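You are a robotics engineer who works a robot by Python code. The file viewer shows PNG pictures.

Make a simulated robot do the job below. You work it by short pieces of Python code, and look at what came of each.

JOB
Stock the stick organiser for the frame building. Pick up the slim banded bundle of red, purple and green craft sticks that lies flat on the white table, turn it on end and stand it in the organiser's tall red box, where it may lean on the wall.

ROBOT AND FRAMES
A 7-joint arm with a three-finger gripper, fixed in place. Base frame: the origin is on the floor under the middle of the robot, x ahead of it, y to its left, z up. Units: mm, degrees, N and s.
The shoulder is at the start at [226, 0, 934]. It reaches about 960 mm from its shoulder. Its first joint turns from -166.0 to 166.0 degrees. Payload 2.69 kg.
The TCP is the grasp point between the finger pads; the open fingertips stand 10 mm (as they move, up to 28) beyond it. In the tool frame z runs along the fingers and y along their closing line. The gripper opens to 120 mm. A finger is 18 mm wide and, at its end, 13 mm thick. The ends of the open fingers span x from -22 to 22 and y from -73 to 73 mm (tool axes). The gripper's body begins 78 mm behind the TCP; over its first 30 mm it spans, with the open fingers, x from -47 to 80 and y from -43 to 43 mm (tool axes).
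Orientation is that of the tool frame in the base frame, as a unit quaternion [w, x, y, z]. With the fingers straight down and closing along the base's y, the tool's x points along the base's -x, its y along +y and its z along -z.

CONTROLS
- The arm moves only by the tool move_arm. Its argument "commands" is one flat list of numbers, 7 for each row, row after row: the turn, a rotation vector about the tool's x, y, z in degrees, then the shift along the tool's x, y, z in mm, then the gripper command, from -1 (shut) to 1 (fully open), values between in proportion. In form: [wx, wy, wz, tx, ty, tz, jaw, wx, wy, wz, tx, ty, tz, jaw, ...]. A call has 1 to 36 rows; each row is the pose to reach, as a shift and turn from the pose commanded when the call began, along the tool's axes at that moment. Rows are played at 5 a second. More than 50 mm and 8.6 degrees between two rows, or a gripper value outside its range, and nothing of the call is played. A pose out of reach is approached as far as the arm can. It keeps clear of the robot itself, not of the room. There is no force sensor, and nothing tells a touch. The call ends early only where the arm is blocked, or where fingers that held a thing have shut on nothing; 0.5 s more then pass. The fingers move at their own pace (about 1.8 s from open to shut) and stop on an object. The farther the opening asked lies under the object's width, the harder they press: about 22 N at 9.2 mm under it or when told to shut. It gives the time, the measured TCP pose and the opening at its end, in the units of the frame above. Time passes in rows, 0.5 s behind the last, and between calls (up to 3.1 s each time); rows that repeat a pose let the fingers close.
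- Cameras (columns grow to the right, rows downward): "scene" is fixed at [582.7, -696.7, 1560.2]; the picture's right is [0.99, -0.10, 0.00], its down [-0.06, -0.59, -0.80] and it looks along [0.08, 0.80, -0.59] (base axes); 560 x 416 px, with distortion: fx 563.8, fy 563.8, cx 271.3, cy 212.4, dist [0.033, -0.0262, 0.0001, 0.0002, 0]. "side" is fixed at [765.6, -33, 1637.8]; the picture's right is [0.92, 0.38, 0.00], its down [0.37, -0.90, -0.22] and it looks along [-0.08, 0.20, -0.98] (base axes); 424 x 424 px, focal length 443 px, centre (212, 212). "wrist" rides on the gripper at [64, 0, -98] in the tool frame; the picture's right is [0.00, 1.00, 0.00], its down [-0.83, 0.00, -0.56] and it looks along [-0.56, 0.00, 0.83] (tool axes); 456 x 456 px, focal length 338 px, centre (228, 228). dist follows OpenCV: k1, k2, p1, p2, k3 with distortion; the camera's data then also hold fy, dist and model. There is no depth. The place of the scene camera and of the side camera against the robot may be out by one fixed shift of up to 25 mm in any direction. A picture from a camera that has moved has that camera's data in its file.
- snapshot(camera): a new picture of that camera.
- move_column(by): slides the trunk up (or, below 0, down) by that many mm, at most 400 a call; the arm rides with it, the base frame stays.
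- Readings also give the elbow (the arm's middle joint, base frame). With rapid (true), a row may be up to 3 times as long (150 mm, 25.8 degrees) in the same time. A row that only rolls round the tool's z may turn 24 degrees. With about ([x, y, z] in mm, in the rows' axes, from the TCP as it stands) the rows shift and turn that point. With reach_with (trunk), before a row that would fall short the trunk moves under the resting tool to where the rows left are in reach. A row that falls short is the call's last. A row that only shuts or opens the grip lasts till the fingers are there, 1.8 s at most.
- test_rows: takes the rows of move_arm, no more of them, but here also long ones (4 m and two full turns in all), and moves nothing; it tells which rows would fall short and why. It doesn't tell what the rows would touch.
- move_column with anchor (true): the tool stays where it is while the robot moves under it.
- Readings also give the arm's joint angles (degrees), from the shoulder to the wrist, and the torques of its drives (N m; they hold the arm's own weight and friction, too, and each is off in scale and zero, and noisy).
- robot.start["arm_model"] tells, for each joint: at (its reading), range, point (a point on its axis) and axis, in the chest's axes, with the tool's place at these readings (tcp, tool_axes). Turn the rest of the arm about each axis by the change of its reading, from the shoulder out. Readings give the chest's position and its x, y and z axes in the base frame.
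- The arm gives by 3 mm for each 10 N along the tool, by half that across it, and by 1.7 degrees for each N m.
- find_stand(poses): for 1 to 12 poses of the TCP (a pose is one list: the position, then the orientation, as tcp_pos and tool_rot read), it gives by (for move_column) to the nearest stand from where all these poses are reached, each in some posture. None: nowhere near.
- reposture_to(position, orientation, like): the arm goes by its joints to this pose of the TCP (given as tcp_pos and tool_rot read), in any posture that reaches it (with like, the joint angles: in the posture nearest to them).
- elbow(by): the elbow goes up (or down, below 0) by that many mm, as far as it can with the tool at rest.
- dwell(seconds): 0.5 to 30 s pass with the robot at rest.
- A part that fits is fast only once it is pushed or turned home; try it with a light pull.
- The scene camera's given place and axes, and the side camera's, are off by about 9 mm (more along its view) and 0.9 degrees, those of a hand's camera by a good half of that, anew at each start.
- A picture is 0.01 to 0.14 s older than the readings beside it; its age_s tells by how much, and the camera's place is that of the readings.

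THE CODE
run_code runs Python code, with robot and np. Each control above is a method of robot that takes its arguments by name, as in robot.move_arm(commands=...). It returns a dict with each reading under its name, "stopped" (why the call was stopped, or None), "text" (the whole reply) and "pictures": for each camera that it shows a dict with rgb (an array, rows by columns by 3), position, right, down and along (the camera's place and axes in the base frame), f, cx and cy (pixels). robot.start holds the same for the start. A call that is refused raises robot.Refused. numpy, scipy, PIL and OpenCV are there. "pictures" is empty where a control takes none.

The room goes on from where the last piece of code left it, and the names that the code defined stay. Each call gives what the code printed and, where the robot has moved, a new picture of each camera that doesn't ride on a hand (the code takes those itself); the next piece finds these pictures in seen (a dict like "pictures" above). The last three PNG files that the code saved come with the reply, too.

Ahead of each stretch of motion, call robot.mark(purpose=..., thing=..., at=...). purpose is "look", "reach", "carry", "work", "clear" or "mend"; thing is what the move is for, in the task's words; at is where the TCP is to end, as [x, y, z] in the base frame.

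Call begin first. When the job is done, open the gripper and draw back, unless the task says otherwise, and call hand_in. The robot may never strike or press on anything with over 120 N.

Request:
begin()

```text
The code runs in /workdir/runs/start0.
t: 0.0
tcp_pos: [376.1, 324.1, 1016.8]
tool_rot: [0.0, 0.0, 1.0, 0.0]
width: 119.9
joint angles: [-3.2, 113.5, -54.5, 108.1, -53.9, 112.5, -53.7]
joint torques: [-0.79, 12.74, 7.04, -3.48, -0.05, -0.14, 0.09]
elbow: [546.3, 47.4, 1097.3]
trunk travel left (down, up): [-511.0, 102.0]
chest position: [126.1, 0.8, 933.6]
chest axes: [[1.0, -0.0002, 0.0], [0.0002, 1.0, 0.0], [0.0, 0.0, 1.0]]
at 0 s; pictures: scene, side
```

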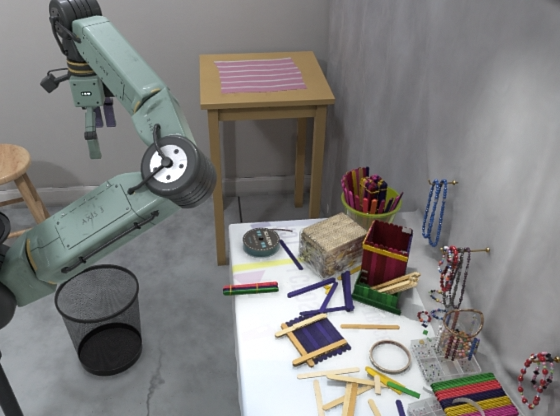

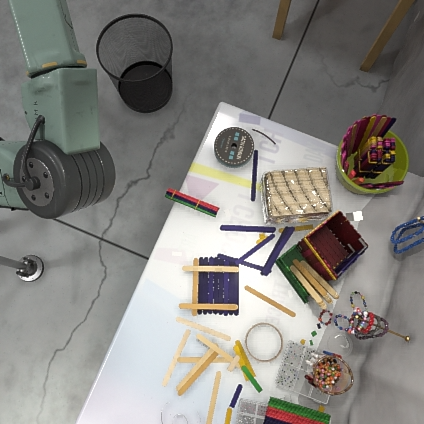

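```python
import numpy as np, cv2
from PIL import Image
s=robot.start
for k,v in s.items():
    if k!='pictures': print(k, v)
for c,p in s['pictures'].items():
    print(c,{k:v for k,v in p.items() if k!='rgb'})
def crop(p,box,sc,name):
    im=Image.fromarray(p['rgb'] if isinstance(p,dict) else p).crop(box)
    im=im.resize((im.width*sc,im.height*sc),Image.BICUBIC); im.save(name)
crop(s['pictures']['scene'],(210,190,450,350),5,'a.png')
crop(s['pictures']['side'],(150,140,390,330),5,'b.png')
w=robot.snapshot(camera='wrist')
print(w['text'])
crop(w['pictures']['wrist'],(0,0,456,456),2,'c.png')
```

```text
stopped None
text t: 0.0
tcp_pos: [376.1, 324.1, 1016.8]
tool_rot: [0.0, 0.0, 1.0, 0.0]
width: 119.9
joint angles: [-3.2, 113.5, -54.5, 108.1, -53.9, 112.5, -53.7]
joint torques: [-0.79, 12.74, 7.04, -3.48, -0.05, -0.14, 0.09]
elbow: [546.3, 47.4, 1097.3]
trunk travel left (down, up): [-511.0, 102.0]
chest position: [126.1, 0.8, 933.6]
chest axes: [[1.0, -0.0002, 0.0], [0.0002, 1.0, 0.0], [0.0, 0.0, 1.0]]
t 0.0
tcp_pos [376.1, 324.1, 1016.8]
tool_rot [0.0, 0.0, 1.0, 0.0]
width 119.9
joint angles [-3.2, 113.5, -54.5, 108.1, -53.9, 112.5, -53.7]
joint torques [-0.79, 12.74, 7.04, -3.48, -0.05, -0.14, 0.09]
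elbow [546.3, 47.4, 1097.3]
trunk travel left (down, up) [-511.0, 102.0]
chest position [126.1, 0.8, 933.6]
chest axes [[1.0, -0.0002, 0.0], [0.0002, 1.0, 0.0], [0.0, 0.0, 1.0]]
arm_model {'at': [-3.21, 113.53, -54.52, 108.05, -53.9, 112.47, -53.69], 'range': [[-164.0, 164.0], [-66.0, 124.0], [-147.0, 147.0], [2.0, 147.0], [-164.0, 164.0], [-115.0, 115.0], [-172.0, 172.0]], 'point': [[100.0, 0.0, 100.0], [100.0, 0.0, 0.0], [198.9, 5.5, 43.1], [419.8, 46.7, 162.5], [384.5, 143.0, 225.7], [250.6, 325.3, 319.3], [250.6, 325.3, 249.3]], 'axis': [[0.0, 0.0, -1.0], [0.0559, -0.9984, 0.0], [0.9154, 0.0513, 0.3992], [-0.2921, -0.5977, 0.7466], [-0.547, 0.7448, 0.3823], [-0.806, -0.5919, 0.0], [0.0, 0.0001, -1.0]], 'slides': [False, False, False, False, False, False, False], 'tcp': [250.6, 325.3, 83.9], 'tool_axes': [[-1.0, 0.0003, 0.0], [0.0003, 1.0, 0.0001], [0.0, 0.0001, -1.0]]}
scene {'position': array([ 582.7, -696.7, 1560.2]), 'right': array([ 0.9948, -0.1015,  0.    ]), 'down': array([-0.0604, -0.5919, -0.8038]), 'along': array([ 0.0816,  0.7996, -0.595 ]), 'f': 563.8, 'cx': 271.3, 'cy': 212.4, 'fy': 563.8, 'dist': array([ 0.033 , -0.0262,  0.0001,  0.0002,  0.    ]), 'model': 'radial', 'age_s': 0.123}
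wrist {'position': array([ 311.8,  325.4, 1116.7]), 'right': array([-4.1e-03,  1.0e+00,  4.0e-04]), 'down': array([0.8312, 0.0032, 0.5559]), 'along': array([ 0.5559,  0.0025, -0.8313]), 'f': 338.3, 'cx': 228.0, 'cy': 228.0, 'age_s': 0.131}
side {'position': array([ 765.6,  -33. , 1637.8]), 'right': array([0.9248, 0.3804, 0.    ]), 'down': array([ 0.3713, -0.9028, -0.217 ]), 'along': array([-0.0825,  0.2007, -0.9762]), 'f': 442.8, 'cx': 212.0, 'cy': 212.0, 'age_s': 0.126}
taken
at 0 s; pictures: a.png, b.png, c.png
```

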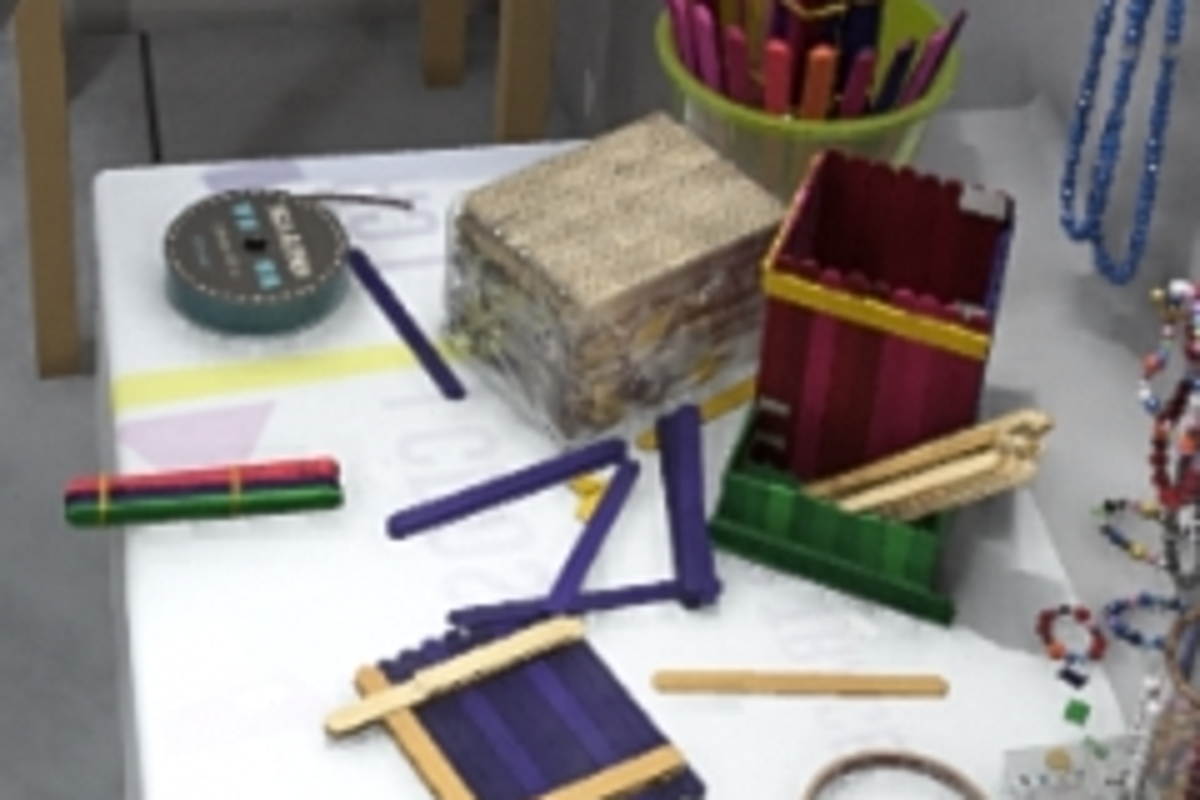

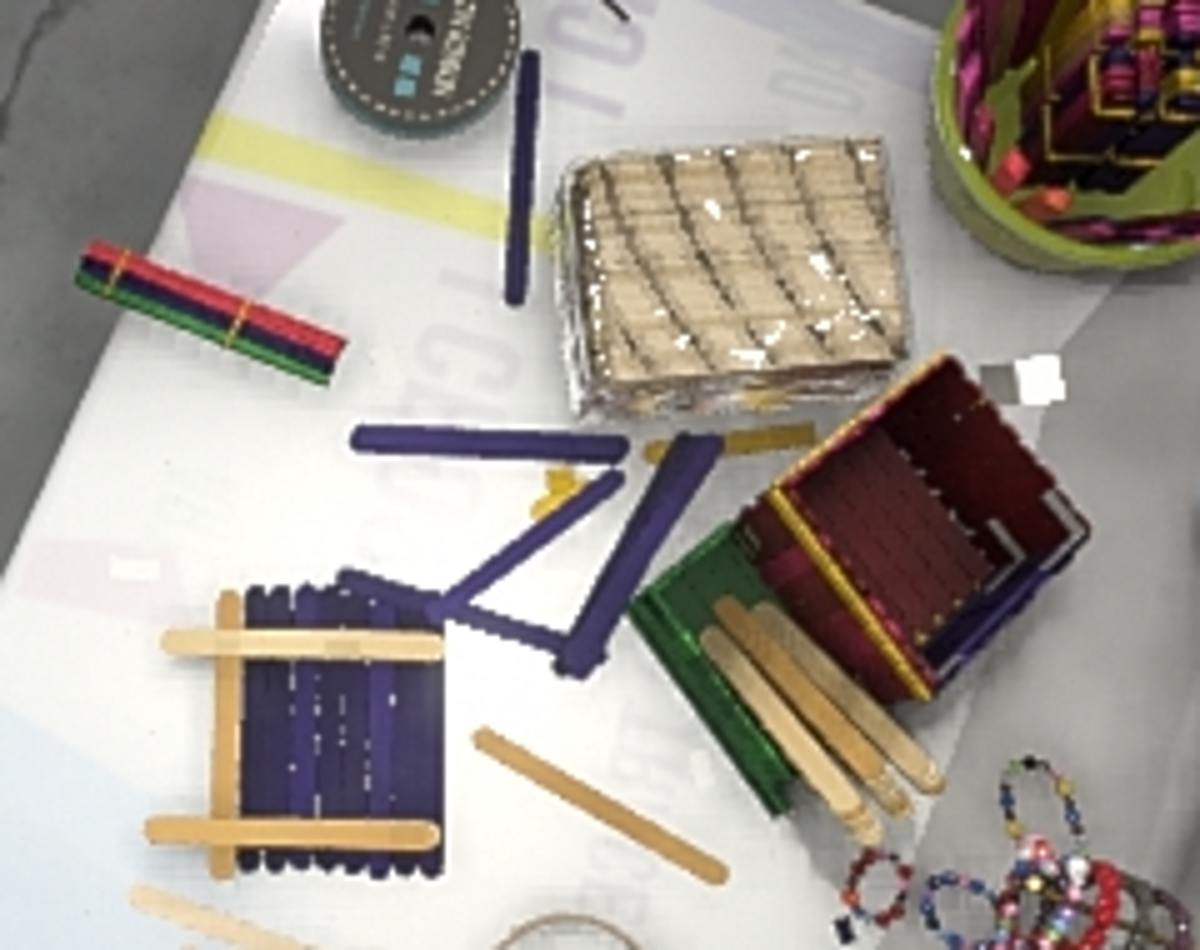

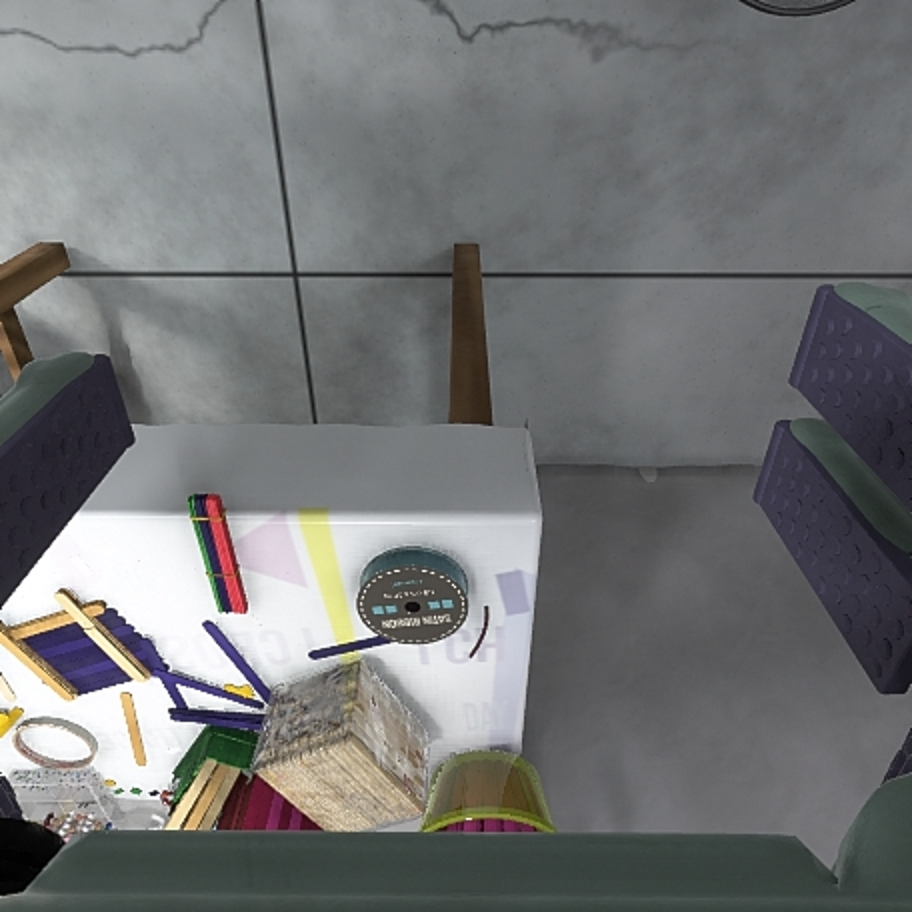

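```python
P0={'scene':s['pictures']['scene'],'side':s['pictures']['side'],'wrist':w['pictures']['wrist']}
def ray(p,u,v):
    x=(u-p['cx'])/p['f']; y=(v-p['cy'])/p.get('fy',p['f'])
    if 'dist' in p:
        K=np.array([[p['f'],0,p['cx']],[0,p['fy'],p['cy']],[0,0,1]])
        x,y=cv2.undistortPoints(np.array([[[u,v]]],float),K,np.array(p['dist']))[0,0]
    d=x*np.array(p['right'])+y*np.array(p['down'])+np.array(p['along'])
    return np.array(p['position'],float),d/np.linalg.norm(d)
def proj(p,X):
    d=np.array(X,float)-p['position']
    x=d@p['right']/(d@p['along']); y=d@p['down']/(d@p['along'])
    if 'dist' in p:
        k=p['dist']; r2=x*x+y*y; f=1+k[0]*r2+k[1]*r2*r2; x*=f;y*=f
    return np.array([p['cx']+p['f']*x,p['cy']+p['f']*y])
def tri(obs):
    A=np.zeros((3,3));b=np.zeros(3);R=[]
    for p,u,v in obs:
        o,d=ray(p,u,v);M=np.eye(3)-np.outer(d,d);A+=M;b+=M@o;R.append((o,M))
    X=np.linalg.solve(A,b)
    return X.round(1),[round(float(np.linalg.norm(M@(X-o))),1) for o,M in R]
def onz(p,u,v,z):
    o,d=ray(p,u,v);return (o+d*(z-o[2])/d[2]).round(1)
from PIL import ImageDraw
def gcrop(p,box,sc,name,step=10,pts=None):
    im=Image.fromarray(p['rgb']).crop(box)
    im=im.resize((im.width*sc,im.height*sc),Image.BICUBIC)
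    d=ImageDraw.Draw(im)
    for x in range((box[0]//step+1)*step,box[2],step):
        X=(x-box[0]+0.5)*sc; d.line([(X,0),(X,8)],fill=(0,255,255)); d.text((X+2,8),str(x),fill=(0,200,255))
    for y in range((box[1]//step+1)*step,box[3],step):
        Y=(y-box[1]+0.5)*sc; d.line([(0,Y),(8,Y)],fill=(0,255,255)); d.text((10,Y-4),str(y),fill=(0,200,255))
    for q in (pts if pts is not None else []):
        u,v=proj(p,q); X=(u-box[0]+0.5)*sc;Y=(v-box[1]+0.5)*sc
        d.ellipse([X-3,Y-3,X+3,Y+3],outline=(0,255,255))
    im.save(name)
gcrop(P0['scene'],(215,265,295,315),12,'a.png')
gcrop(P0['side'],(155,175,235,230),12,'b.png')
gcrop(P0['wrist'],(75,235,145,320),10,'c.png')
```

```text
at 0 s; pictures: a.png, b.png, c.png
```

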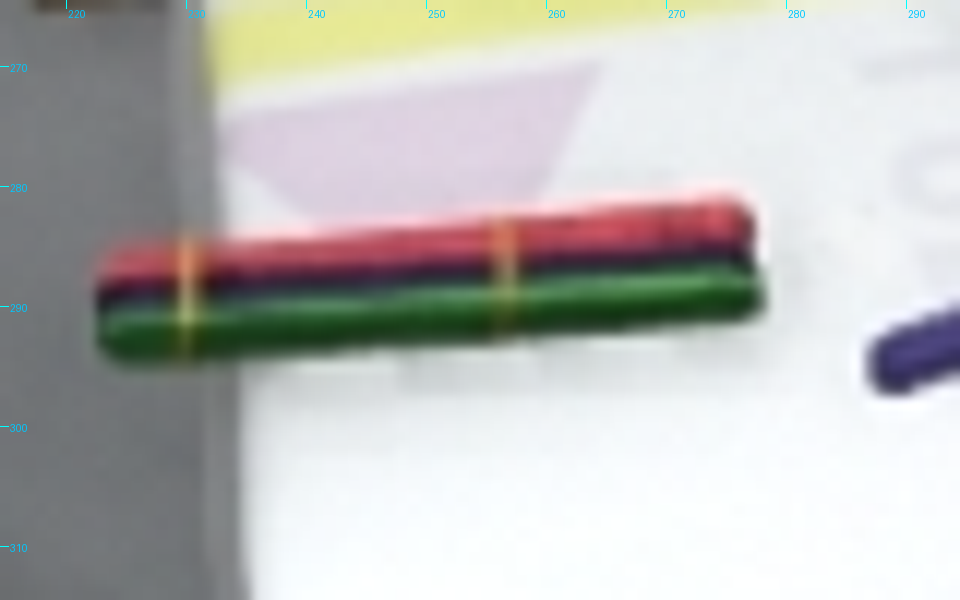

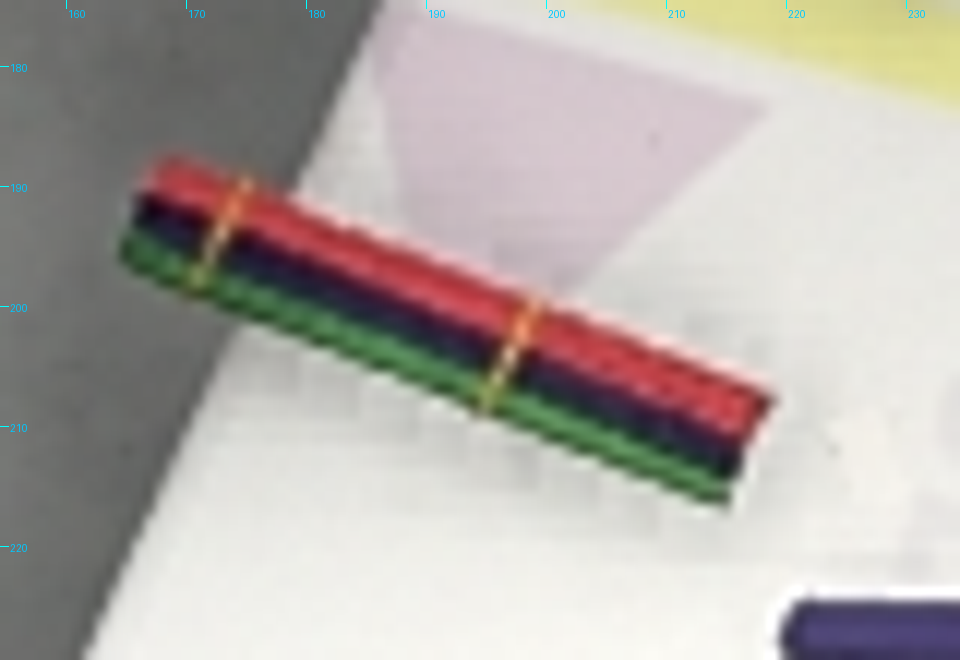

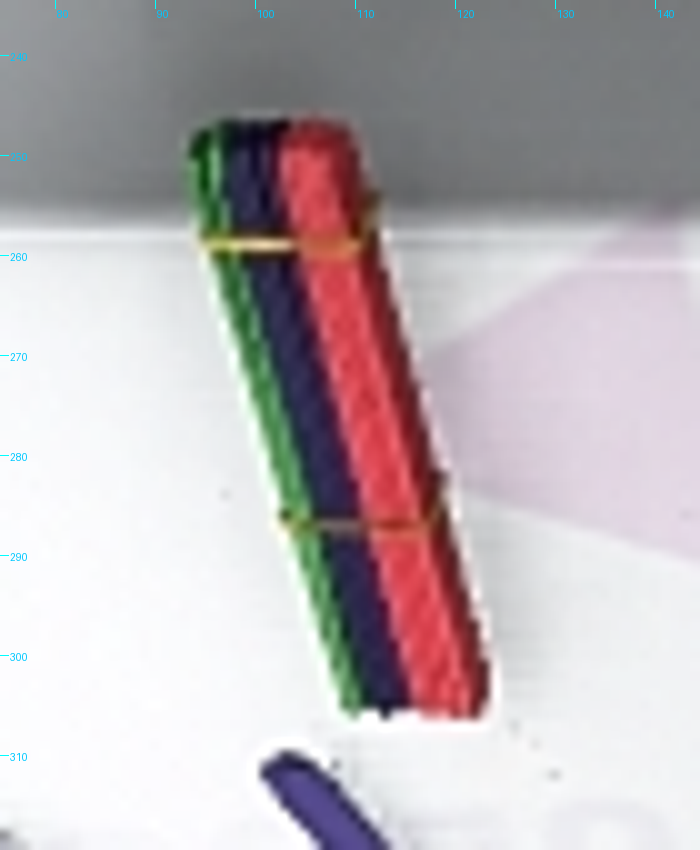

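```python
S,D,W=P0['scene'],P0['side'],P0['wrist']
feat={
'band1':[(S,230.2,287.5),(D,173,193.7),(W,102.5,259)],
'band2':[(S,256.7,285.5),(D,197,204),(W,110,287)],
'endA':[(S,222.5,289.5),(D,166,192),(W,101.5,248)],
'endB':[(S,277.5,286),(D,217,212),(W,115.5,305.5)],
'spool':[(S,210+255/5-.5,190+243/5-.5),(D,150+420/5-.5,140+25/5-.5),(W,413/2-.5,607/2-.5)],
'purpleA':[(S,210+390/5-.5,190+526/5-.5),(D,150+352/5-.5,140+436/5-.5),(W,102.5,310)],
'purp2a':[(S,210+352/5-.5,190+252/5-.5),(D,150+530/5-.5,140+50/5-.5)],
'purp2b':[(S,210+459/5-.5,190+396/5-.5),(D,150+515/5-.5,140+303/5-.5),(W,309/2-.5,655/2-.5)],
'pinktip':[(S,264.7,269.3),(D,218.5,183.3),(W,305/2-.5,588/2-.5)],
}
for k,o in feat.items():
    print(k,tri(o),'SD',tri(o[:2]), *( ['SW',tri([o[0],o[2]]),'DW',tri(o[1:])] if len(o)>2 else []))
gcrop(P0['scene'],(340,205,440,325),8,'a.png')
gcrop(P0['side'],(270,200,380,320),8,'b.png')
gcrop(P0['wrist'],(60,320,290,420),5,'c.png')
```

```text
band1 (array([596.5, 152.6, 750.8]), [14.3, 5.0, 10.0]) SD (array([590.6, 160.6, 730.8]), [6.9, 6.9]) SW (array([593.4, 151.2, 752.9]), [11.9, 11.9]) DW (array([603.1, 154.5, 756.8]), [1.4, 1.4])
band2 (array([650.5, 152.5, 750.2]), [13.3, 5.1, 9.0]) SD (array([646.4, 158.8, 733. ]), [7.2, 7.2]) SW (array([646.6, 151.8, 752.6]), [10.9, 10.9]) DW (array([656.9, 153.8, 754.7]), [1.6, 1.6])
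endA (array([580.9, 152.3, 746.3]), [14.3, 4.6, 10.4]) SD (array([574.6, 159. , 728. ]), [7.2, 7.2]) SW (array([577.8, 151.5, 748.5]), [12.2, 12.2]) DW (array([587.7, 154. , 751.7]), [2.2, 2.2])
endB (array([693.9, 152.4, 745.6]), [13.8, 6.2, 8.5]) SD (array([690.9, 160.4, 725.9]), [7.6, 7.6]) SW (array([689.3, 151. , 748.2]), [10.8, 10.8]) DW (array([700.3, 153.7, 750.5]), [0.5, 0.5])
spool (array([671.3, 294.4, 761.9]), [14.6, 7.9, 8.0]) SD (array([668. , 310.3, 736.2]), [7.7, 7.7]) SW (array([665.2, 290.5, 765.7]), [10.6, 10.6]) DW (array([678.3, 295.6, 766.8]), [0.9, 0.9])
purpleA (array([710.8, 127.8, 741. ]), [12.2, 5.9, 7.1]) SD (array([708.6, 133.6, 725.3]), [7.4, 7.4]) SW (array([706.2, 127. , 743.5]), [9.3, 9.3]) DW (array([717. , 128.6, 744.4]), [0.4, 0.4])
purp2a (array([715.1, 326. , 714.5]), [7.7, 7.7]) SD (array([715.1, 326. , 714.5]), [7.7, 7.7])
purp2b (array([751.3, 204.9, 740.5]), [13.2, 7.4, 6.9]) SD (array([750.2, 214.5, 720.9]), [8.2, 8.2]) SW (array([745.2, 202.9, 743.7]), [9.4, 9.4]) DW (array([758.1, 205.8, 744. ]), [0.5, 0.5])
pinktip (array([672.7, 210.9, 741.4]), [14.0, 6.9, 8.1]) SD (array([669.4, 221.8, 719.5]), [7.7, 7.7]) SW (array([667.7, 208.6, 744.5]), [10.6, 10.6]) DW (array([679.3, 212.2, 746.2]), [0.2, 0.2])
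at 0 s; pictures: a.png, b.png, c.png
```

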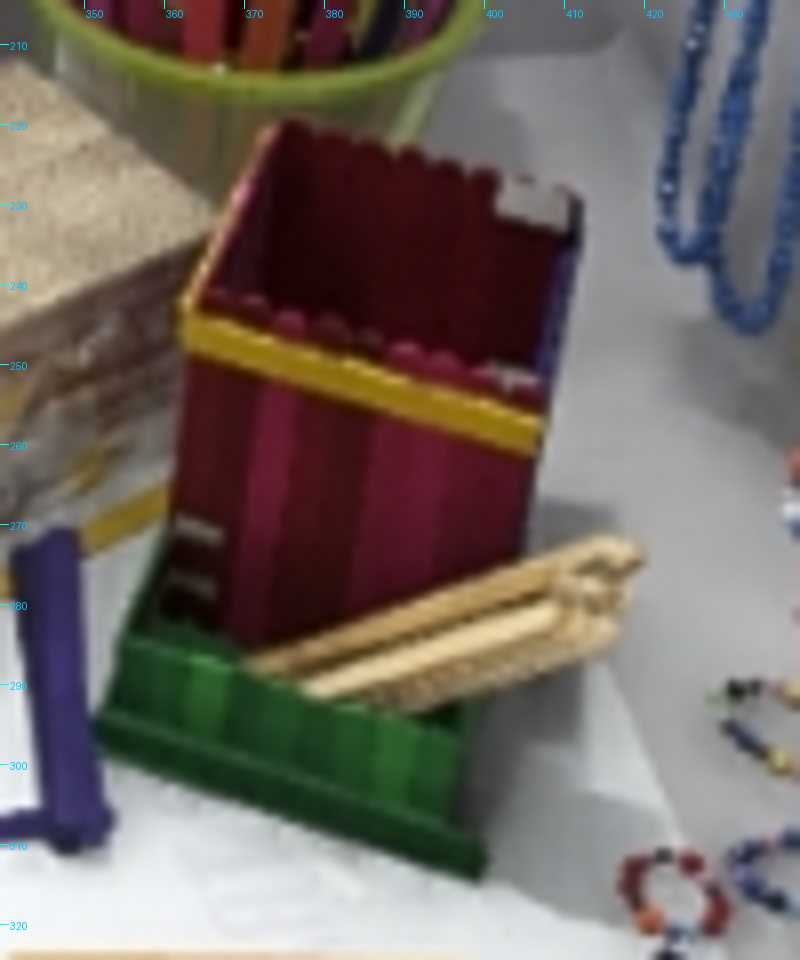

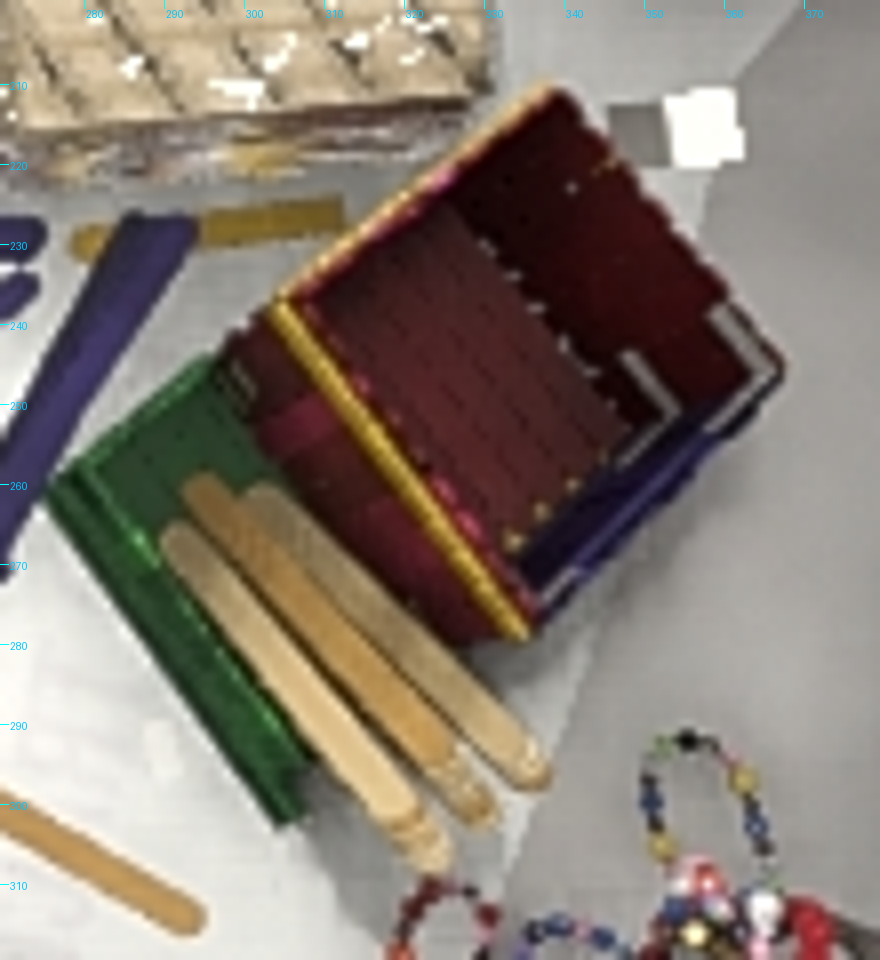

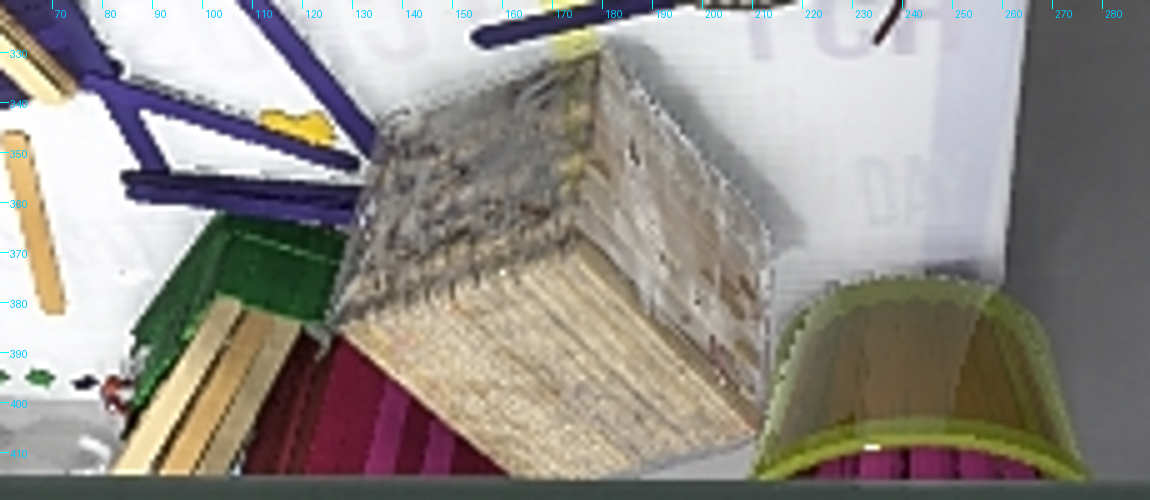

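```python
gcrop(P0['scene'],(270,265,420,385),8,'a.png')
gcrop(P0['side'],(170,215,310,370),7,'b.png')
gcrop(P0['wrist'],(0,285,140,400),8,'c.png')
```

```text
at 0 s; pictures: a.png, b.png, c.png
```

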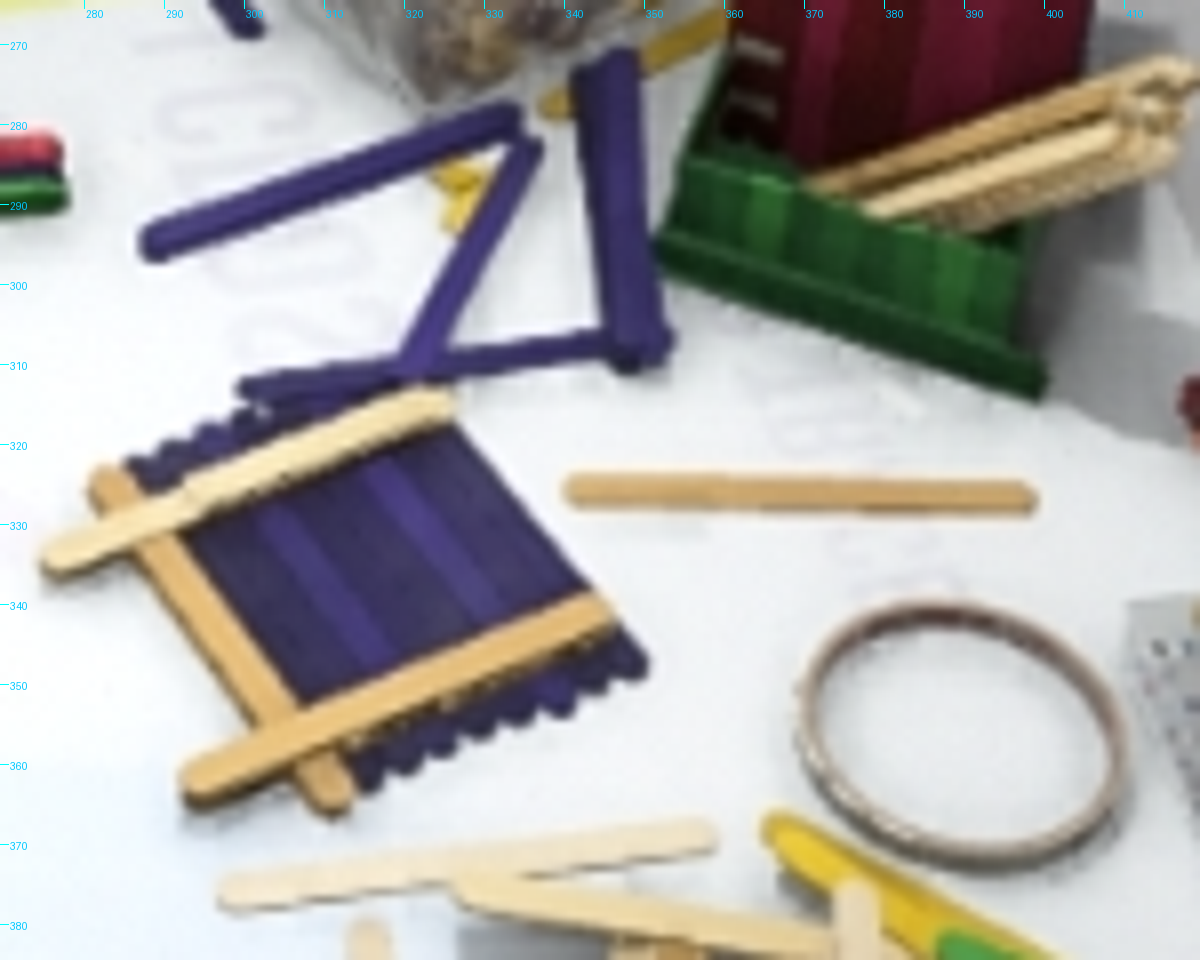

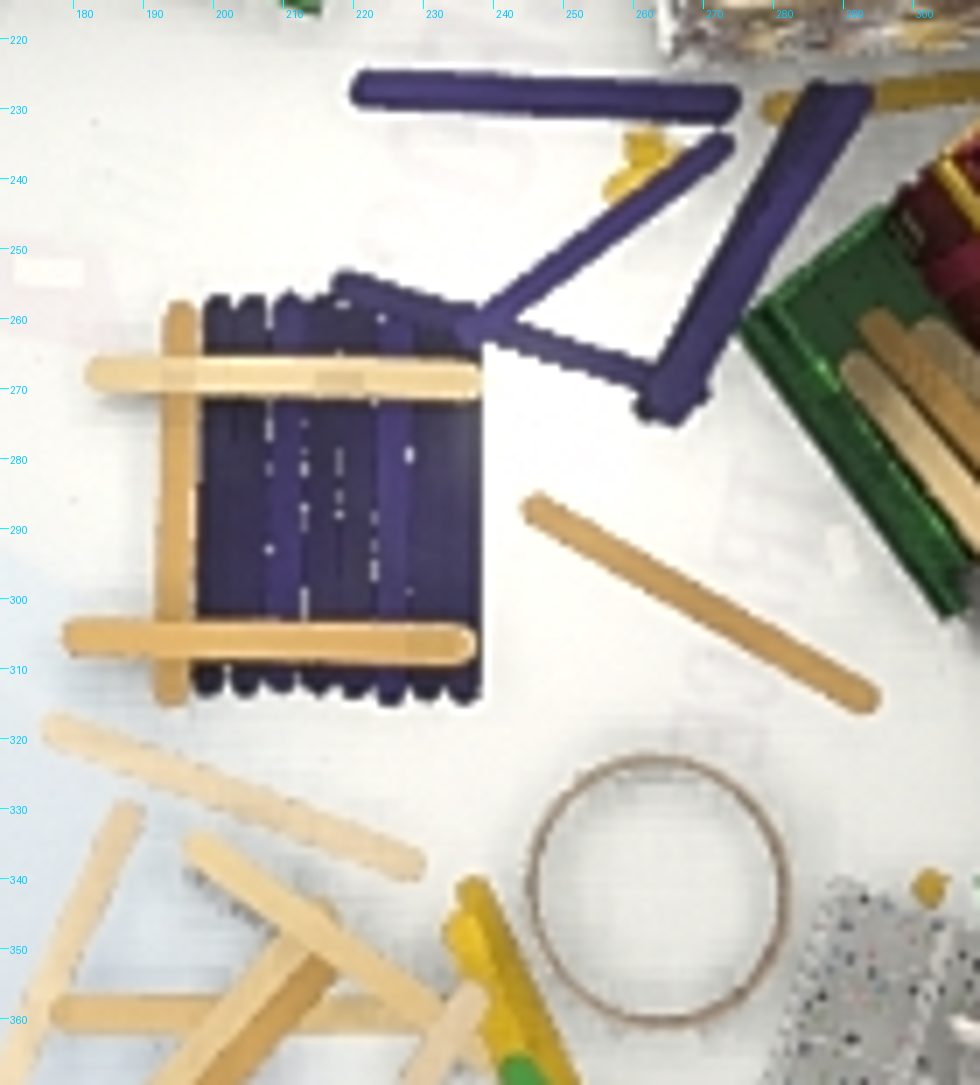

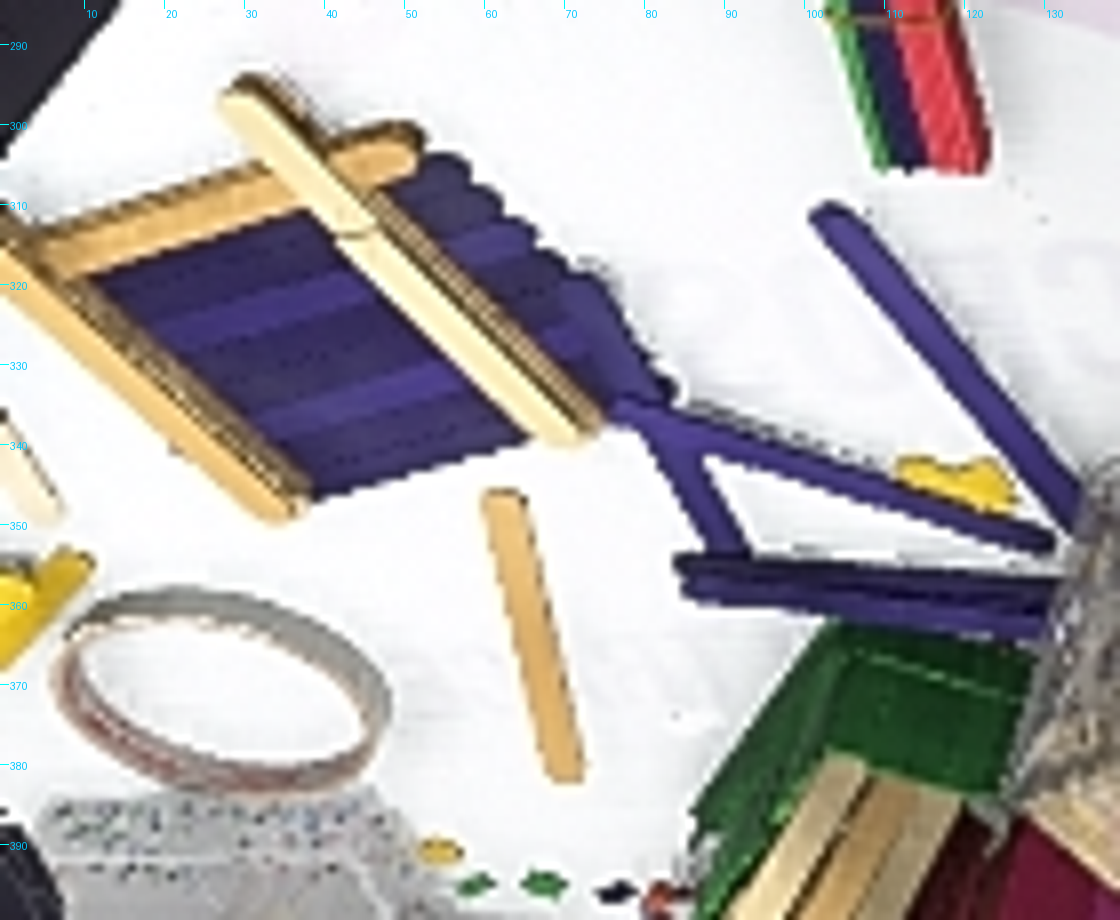

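```python
gcrop(P0['wrist'],(360,130,456,360),5,'a.png')
gcrop(P0['wrist'],(0,160,96,320),6,'b.png')
gcrop(P0['scene'],(30,0,150,170),6,'c.png')
```

```text
at 0 s; pictures: a.png, b.png, c.png
```

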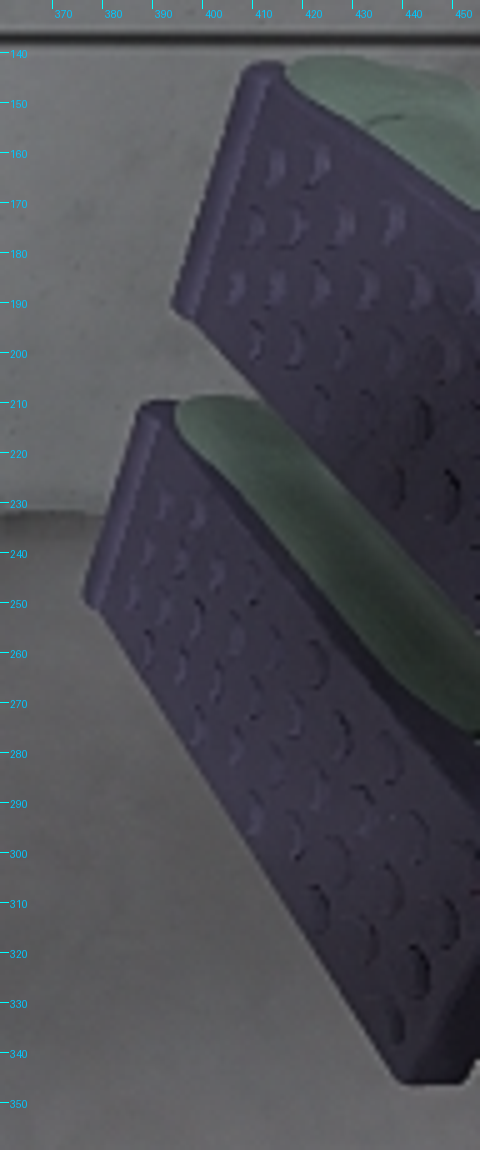

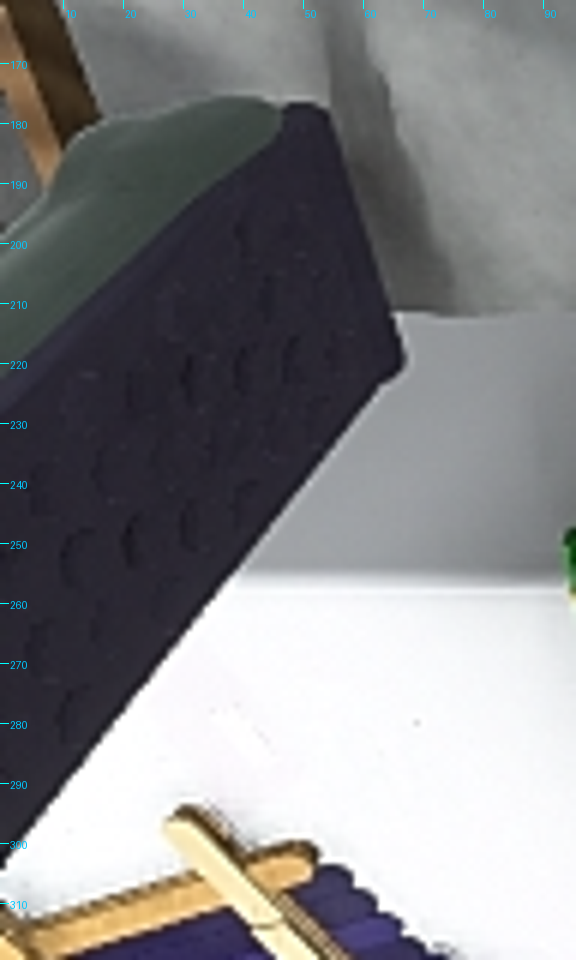

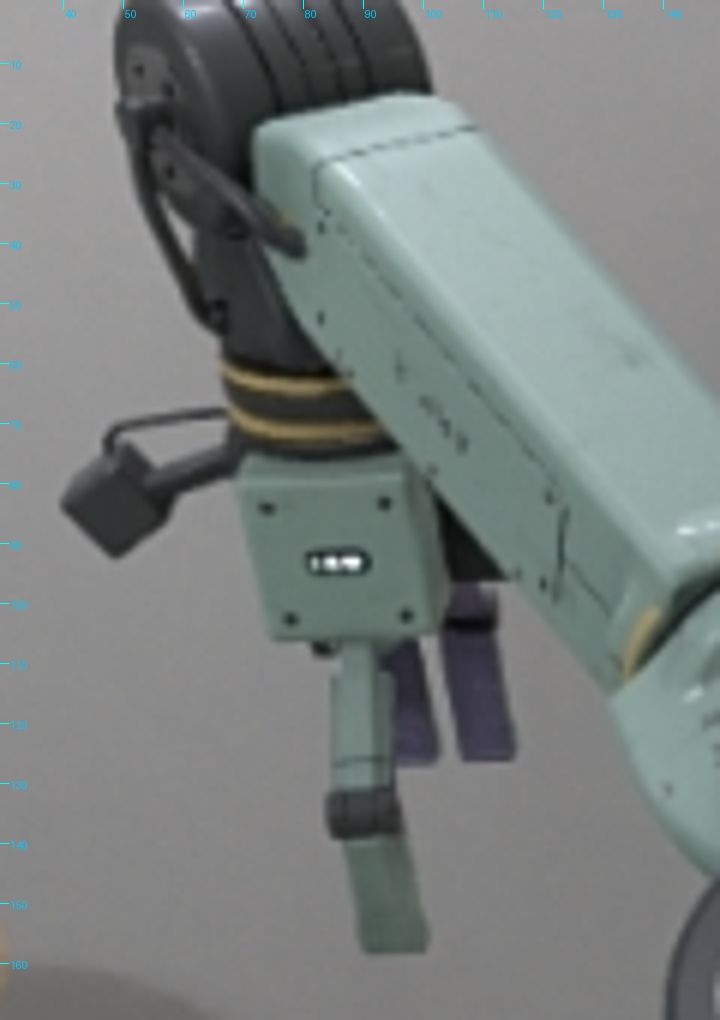

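```python
from scipy.spatial.transform import Rotation as Rot
from scipy.optimize import least_squares
def q2R(q): return Rot.from_quat([q[1],q[2],q[3],q[0]]).as_matrix()
def R2q(R):
    q=Rot.from_matrix(R).as_quat(); return [q[3],q[0],q[1],q[2]]
def camR(p):
    M=np.array([p['right'],p['down'],p['along']]).T; u,_,vt=np.linalg.svd(M); return u@vt
print(w['text'], {k:v for k,v in W.items() if k!='rgb'})
Rt=q2R(s['tool_rot']); print(Rt.T@(W['position']-np.array(s['tcp_pos'])), Rt.T@camR(W))
a=np.arctan2(0.5559,0.8313)
Wtool={'position':np.array([64.,0,-98.5]),'right':np.array([0,1.,0]),'down':np.array([-np.cos(a),0,-np.sin(a)]),'along':np.array([-np.sin(a),0,np.cos(a)]),'f':338.3,'cx':228.,'cy':228.}
pads=[((22,60,10),(408.5,142)),((4,60,10),(393.5,191)),((-4,60,10),(387.5,210)),((-22,60,10),(376,250)),((9,-60,10),(54,177)),((-9,-60,10),(67.5,220.5))]
for X,uv in pads: print(X,uv,proj(Wtool,X).round(1))
def c(box,sc,X,Y): return (box[0]+X/sc-.5, box[1]+Y/sc-.5)
sb=lambda X,Y:('S',)+c((270,265),8,X,Y)
db=lambda X,Y:('D',)+c((170,215),7,X,Y)
wb=lambda X,Y:('W0',)+c((0,285),8,X,Y)
sx=lambda X,Y:('S',)+c((340,205),8,X,Y)
dx=lambda X,Y:('D',)+c((270,200),8,X,Y)
CAM={'S':S,'D':D,'W0':W}
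F={
'band1':[('S',230.2,287.3),('D',173,193.7),('W0',102.5,259)],
'band2':[('S',256.7,285.5),('D',197,204),('W0',110,287)],
'spool':[('S',210+255/5-.5,190+243/5-.5),('D',150+420/5-.5,140+25/5-.5),('W0',413/2-.5,607/2-.5)],
'purpleA':[sb(140,249),db(350,88),wb(820,203)],
'purp2b':[('S',210+459/5-.5,190+396/5-.5),('D',150+515/5-.5,140+303/5-.5),('W0',309/2-.5,655/2-.5)],
'pinktip':[('S',264.7,269.3),('D',218.5,183.3),('W0',305/2-.5,588/2-.5)],
'natA':[sb(564,490),db(523,501),wb(502,489)],
'natB':[sb(1038,499),db(879,705),wb(568,783)],
'fr1':[sb(42,560),db(85,373),wb(225,92)],
'fr2':[sb(455,397),db(484,381),wb(572,443)],
'fr3':[sb(612,600),db(475,645),wb(288,520)],
'fr4':[sb(103,464),db(181,300),wb(420,148)],
'purp3':[sb(533,137),db(731,138),wb(1055,545)],
'pale':[sb(718,832),db(426,869),wb(58,522)],
'bead':[('S',210+1058/5-.5,190+757/5-.5),db(930,887),wb(439,851)],
'greenc':[sb(1043,400),db(948,620),wb(692,812)],
'boxNW':[sx(283,122),dx(556,88)],
'boxNE':[sx(583,195),dx(785,365)],
'boxSW':[sx(186,312),dx(275,300)],
'boxSE':[sx(541,420),dx(526,636)],
'endA':[('S',222.5,289.5),('D',166,192),('W0',101.5,248)],
'endB':[('S',277.7,286),('D',217,212)],
}
def adj(p,x):
    R=camR(p); R2=R@Rot.from_rotvec(np.radians(x[3:6])).as_matrix()
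    q=dict(p); q['position']=np.array(p['position'])+R@x[:3]; q['right'],q['down'],q['along']=R2.T; return q
flat={'pinktip':0,'natA':2,'natB':2,'purpleA':2,'purp2b':2,'pale':2}
def BA(extra=None,verbose=True):
    names=list(F)
    X0=np.concatenate([np.zeros(18),[743.]]+[tri([(CAM[n],u,v) for n,u,v in F[k]])[0] for k in names]+[np.zeros(6) for n in CAM if n[0]=='W'])
    wn=[n for n in CAM if n[0]=='W']; o=19+3*len(names)
    def cams(x):
        C={}
        for n,p in CAM.items():
            if n[0]=='S': C[n]=adj(p,x[0:6])
            elif n[0]=='D': C[n]=adj(p,x[6:12])
            else:
                i=wn.index(n); C[n]=adj(p,x[12:18]+x[o+6*i:o+6*i+6])
        return C
    def res(x):
        C=cams(x); r=[]; PT={}
        for i,k in enumerate(names):
            X=x[19+3*i:22+3*i]; PT[k]=X
            for n,u,v in F[k]: r+=list((proj(C[n],X)-[u+.5,v+.5])/(0.5 if n[0]!='W' else 0.8))
            if k in flat: r.append((X[2]-x[18]-flat[k])/1.0)
        wt=adj(Wtool,x[12:18])
        for X,uv in pads: r+=list((proj(wt,X)-np.array(uv)-.5)/1.5)
        r+=list(x[0:3]/14)+list(x[3:6]/.6)+list(x[6:9]/14)+list(x[9:12]/.6)+list(x[12:15]/3.5)+list(x[15:18]/.35)
        r+=list((camR(S)@x[0:3]-camR(D)@x[6:9])/10)
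        for i in range(len(wn)): r+=list(x[o+6*i:o+6*i+3]/.7)+list(x[o+6*i+3:o+6*i+6]/.15)
        if extra: r+=extra(PT,x)
        return np.array(r)
    sol=least_squares(res,X0,loss='soft_l1',f_scale=2); x=sol.x
    cov=np.linalg.inv(sol.jac.T@sol.jac); sd=np.sqrt(np.diag(cov))
    C=cams(x); PT={k:x[19+3*i:22+3*i] for i,k in enumerate(names)}
    if verbose:
        print('S',x[:6].round(2),'D',x[6:12].round(2),'W',x[12:18].round(2),'table',x[18].round(1),sd[18].round(1))
        for i,k in enumerate(names): print(k,PT[k].round(1),sd[19+3*i:22+3*i].round(1),[round(float(np.linalg.norm(proj(C[n],PT[k])-[u+.5,v+.5])),1) for n,u,v in F[k]])
    return x,C,PT
x,C,PT=BA()
wt=adj(Wtool,x[12:18])
for X,uv in pads: print(X,uv,(proj(wt,X)-.5).round(1))
zt=x[18]
print('edge',onz(C['D'],186.5,175.5,zt),onz(C['D'],161.8,229.5,zt),onz(C['W0'],80,257,zt),onz(C['W0'],140,257,zt),onz(C['S'],232.5,270,zt),onz(C['S'],235.8,313,zt))
```

```text
taken {'position': array([ 311.8,  325.4, 1116.7]), 'right': array([-4.1e-03,  1.0e+00,  4.0e-04]), 'down': array([0.8312, 0.0032, 0.5559]), 'along': array([ 0.5559,  0.0025, -0.8313]), 'f': 338.3, 'cx': 228.0, 'cy': 228.0, 'age_s': 0.131}
[ 64.3   1.3 -99.9] [[ 4.07491794e-03 -8.31242979e-01 -5.55894329e-01]
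 [ 9.99991636e-01  3.19295561e-03  2.55581296e-03]
 [-3.49555657e-04 -5.55900095e-01  8.31249037e-01]]
(22, 60, 10) (408.5, 142) [406.8 152.3]
(4, 60, 10) (393.5, 191) [392.3 199.4]
(-4, 60, 10) (387.5, 210) [386.6 218. ]
(-22, 60, 10) (376, 250) [375.1 255.4]
(9, -60, 10) (54, 177) [ 59.9 187.1]
(-9, -60, 10) (67.5, 220.5) [ 72.8 229. ]
S [16.99  5.18  5.62  0.44  0.73 -0.25] D [13.03  8.16  9.96 -0.11 -0.03 -0.3 ] W [ 1.45  2.48  2.51 -0.12 -0.3  -0.16] table 735.5 5.4
band1 [618.2 149.5 746.5] [3.9 2.8 5.3] [0.1, 0.2, 0.1]
band2 [672.4 149.2 746.4] [4.4 2.9 5.3] [0.1, 0.2, 0.2]
spool [694.  293.  755.9] [4.6 2.4 5.5] [0.3, 0.1, 0.4]
purpleA [732.2 123.3 737.5] [4.9 3.2 5.4] [0.0, 0.3, 0.6]
purp2b [773.7 202.1 737.2] [5.2 2.9 5.5] [0.1, 0.2, 0.5]
pinktip [695.2 208.6 736. ] [4.6 2.7 5.5] [0.1, 0.2, 0.6]
natA [823.2  32.9 737.4] [5.7 3.9 5.4] [0.2, 0.0, 0.4]
natB [935.8  18.8 737.5] [6.7 4.2 5.5] [0.1, 0.0, 0.4]
fr1 [694.8  17.5 743.8] [4.6 3.8 5.2] [0.1, 0.2, 0.2]
fr2 [800.3  58.6 744.2] [5.4 3.7 5.4] [0.3, 0.3, 0.9]
fr3 [824.6  -9.8 745.9] [5.7 4.2 5.4] [0.1, 0.2, 0.5]
fr4 [712.5  48.  741.2] [4.7 3.6 5.3] [0.3, 0.4, 0.4]
purp3 [840.2 152.9 738.7] [5.8 3.2 5.6] [0.1, 0.2, 0.3]
pale [835.8 -70.3 737.6] [5.8 4.7 5.4] [0.0, 0.2, 0.5]
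bead [965.4 -21.  739. ] [6.9 4.6 5.8] [0.2, 0.3, 0.4]
greenc [945.3  47.9 739.7] [6.8 4.1 5.7] [0.1, 0.1, 0.1]
boxNW [925.7 214.8 848.9] [6.4 3.5 5.3] [0.2, 0.2]
boxNE [992.5 174.3 851.1] [7.  3.8 5.3] [0.3, 0.3]
boxSW [884.2 146.4 843.9] [6.  3.6 5.1] [0.1, 0.1]
boxSE [960.   97.7 844.1] [6.7 4.  5.1] [0.3, 0.3]
endA [602.5 149.2 741.6] [3.8 2.8 5.3] [0.2, 0.3, 0.3]
endB [716.1 150.3 740.2] [4.7 3.2 5.8] [0.0, 0.0]
(22, 60, 10) (408.5, 142) [408.5 142. ]
(4, 60, 10) (393.5, 191) [393.5 191. ]
(-4, 60, 10) (387.5, 210) [387.6 210.3]
(-22, 60, 10) (376, 250) [375.7 248.9]
(9, -60, 10) (54, 177) [ 54.1 177.6]
(-9, -60, 10) (67.5, 220.5) [ 67.6 220.8]
edge [625.3 199.6 735.5] [624.4  74.6 735.5] [622.9 111.7 735.5] [622.2 198.5 735.5] [624.9 215.6 735.5] [624.6  88.7 735.5]
at 0 s; pictures: none, as the robot has not moved
```

```python
def pt(cam,X,Y,z,fn): 
    n,u,v=fn(X,Y); return onz(C[cam],u+.5,v+.5,z)
print('north wall top',[pt('D',*q,850,dx) for q in [(560,92),(640,185),(730,295),(782,362)]])
for z in (738,750,770): print(z,'north floor',[pt('D',*q,z,dx) for q in [(490,245),(535,308),(585,370)]],'east floor',[pt('D',*q,z,dx) for q in [(512,541),(603,458)]])
print('west top',[pt('D',*q,850,dx) for q in [(305,295),(440,183),(545,95)]])
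print('south top',[pt('D',*q,850,dx) for q in [(303,303),(365,388),(440,487),(470,527),(533,610)]])
print('east top',[pt('D',*q,850,dx) for q in [(545,610),(620,535),(700,450),(780,372)]])
def toolR(heading,down,camup):
    h=np.radians(heading);d=np.radians(down)
    z=np.array([np.cos(h)*np.cos(d),np.sin(h)*np.cos(d),-np.sin(d)])
    up=np.array([np.cos(h)*np.sin(d),np.sin(h)*np.sin(d),np.cos(d)])
    xx=up if camup else -up
    return np.array([xx,np.cross(z,xx),z]).T
cmd=[np.array(s['tcp_pos'],float),q2R(s['tool_rot'])]
def jaw(wd): return wd/60.-1
def rows(poses,base=None):
    p0,R0=base or cmd; out=[]
    for p,R,j in poses:
        out+=list(np.degrees(Rot.from_matrix(R0.T@R).as_rotvec()))+list(R0.T@(np.array(p)-p0))+[j]
    return [float(v) for v in out]
def seg(a,b,n,ease=True):
    out=[];rv=Rot.from_matrix(a[1].T@b[1]).as_rotvec()
    for i in range(1,n+1):
        t=i/n; t=(1-np.cos(np.pi*t))/2 if ease else t
        out.append((np.array(a[0])*(1-t)+np.array(b[0])*t,a[1]@Rot.from_rotvec(rv*t).as_matrix(),a[2]*(1-t)+b[2]*t))
    return out
Rg=toolR(0,45,False)
tip=np.array([602.5,149.4,735.5])+12.7*Rg[:,2]-14.4*Rg[:,0]
G=tip-28*Rg[:,2]; print('G',G)
V1=(G-110*Rg[:,2]+[10,10,25],toolR(0,54,False),jaw(50))
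PG=(G-35*Rg[:,2],Rg,jaw(44))
print(V1[0],PG[0])
print(robot.test_rows(commands=rows([V1,PG,(G,Rg,0)]))['text'])
Rp=toolR(-32,55,True)
for sg in (1,-1):
    L=[V1,PG,(G,Rg,0),(G+[0,0,130],Rg,0)]
    L+=[(G+[100,0,220],Rg@Rot.from_rotvec([0,0,sg*np.pi/2]).as_matrix(),0),(np.array([935,160,1000.]),Rp,0),(np.array([935,160,860.]),Rp,0)]
    print(sg,robot.test_rows(commands=rows(L))['text'])
```

```text
north wall top [array([926.3, 214. , 850. ]), array([949.7, 200.8, 850. ]), array([976.2, 184.9, 850. ]), array([991.5, 175.1, 850. ])]
738 north floor [array([944. , 205.1, 738. ]), array([959.9, 194.2, 738. ]), array([976.8, 184.1, 738. ])] east floor [array([974. , 136.3, 738. ]), array([988.2, 164.7, 738. ])]
750 north floor [array([941.8, 201.9, 750. ]), array([957.5, 191.1, 750. ]), array([974.2, 181.1, 750. ])] east floor [array([971.4, 134. , 750. ]), array([985.4, 162.1, 750. ])]
770 north floor [array([938.1, 196.5, 770. ]), array([953.5, 186. , 770. ]), array([969.7, 176.2, 770. ])] east floor [array([967. , 130.2, 770. ]), array([980.7, 157.6, 770. ])]
west top [array([889.2, 148.6, 850. ]), array([908.4, 184. , 850. ]), array([923.4, 212.1, 850. ])]
south top [array([889.4, 146.7, 850. ]), array([908.5, 134.2, 850. ]), array([931.1, 120. , 850. ]), array([940.1, 114.2, 850. ]), array([958.7, 102.5, 850. ])]
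east top [array([961.1, 103.5, 850. ]), array([970.9, 125.2, 850. ]), array([981.1, 149.6, 850. ]), array([991.8, 172.8, 850. ])]
G [601.8636039 149.4       756.5010714]
[534.08185797 159.4        859.28281733] [577.11486656 149.4        781.24980874]
would fall short: row 1, 2, 3 (row 1: joint 4 at its end (1 is at the shoulder); short by 15.0 mm and 2.0 degrees; the last pose is in reach with the trunk moved by -100.0 mm; with reach_with the robot looks for a place from which the rows are in reach)
1 would fall short: row 1, 2, 3, 4, 6, 7 (row 1: joint 4 at its end (1 is at the shoulder); short by 15.0 mm and 2.0 degrees; another posture of the arm reaches the last pose; with reach_with the robot looks for a place from which the rows are in reach)
-1 would fall short: row 1, 2, 3, 4, 5, 6, 7 (row 1: joint 4 at its end (1 is at the shoulder); short by 15.0 mm and 2.0 degrees; another posture of the arm reaches the last pose; with reach_with the robot looks for a place from which the rows are in reach)
at 0 s; pictures: scene, side
```

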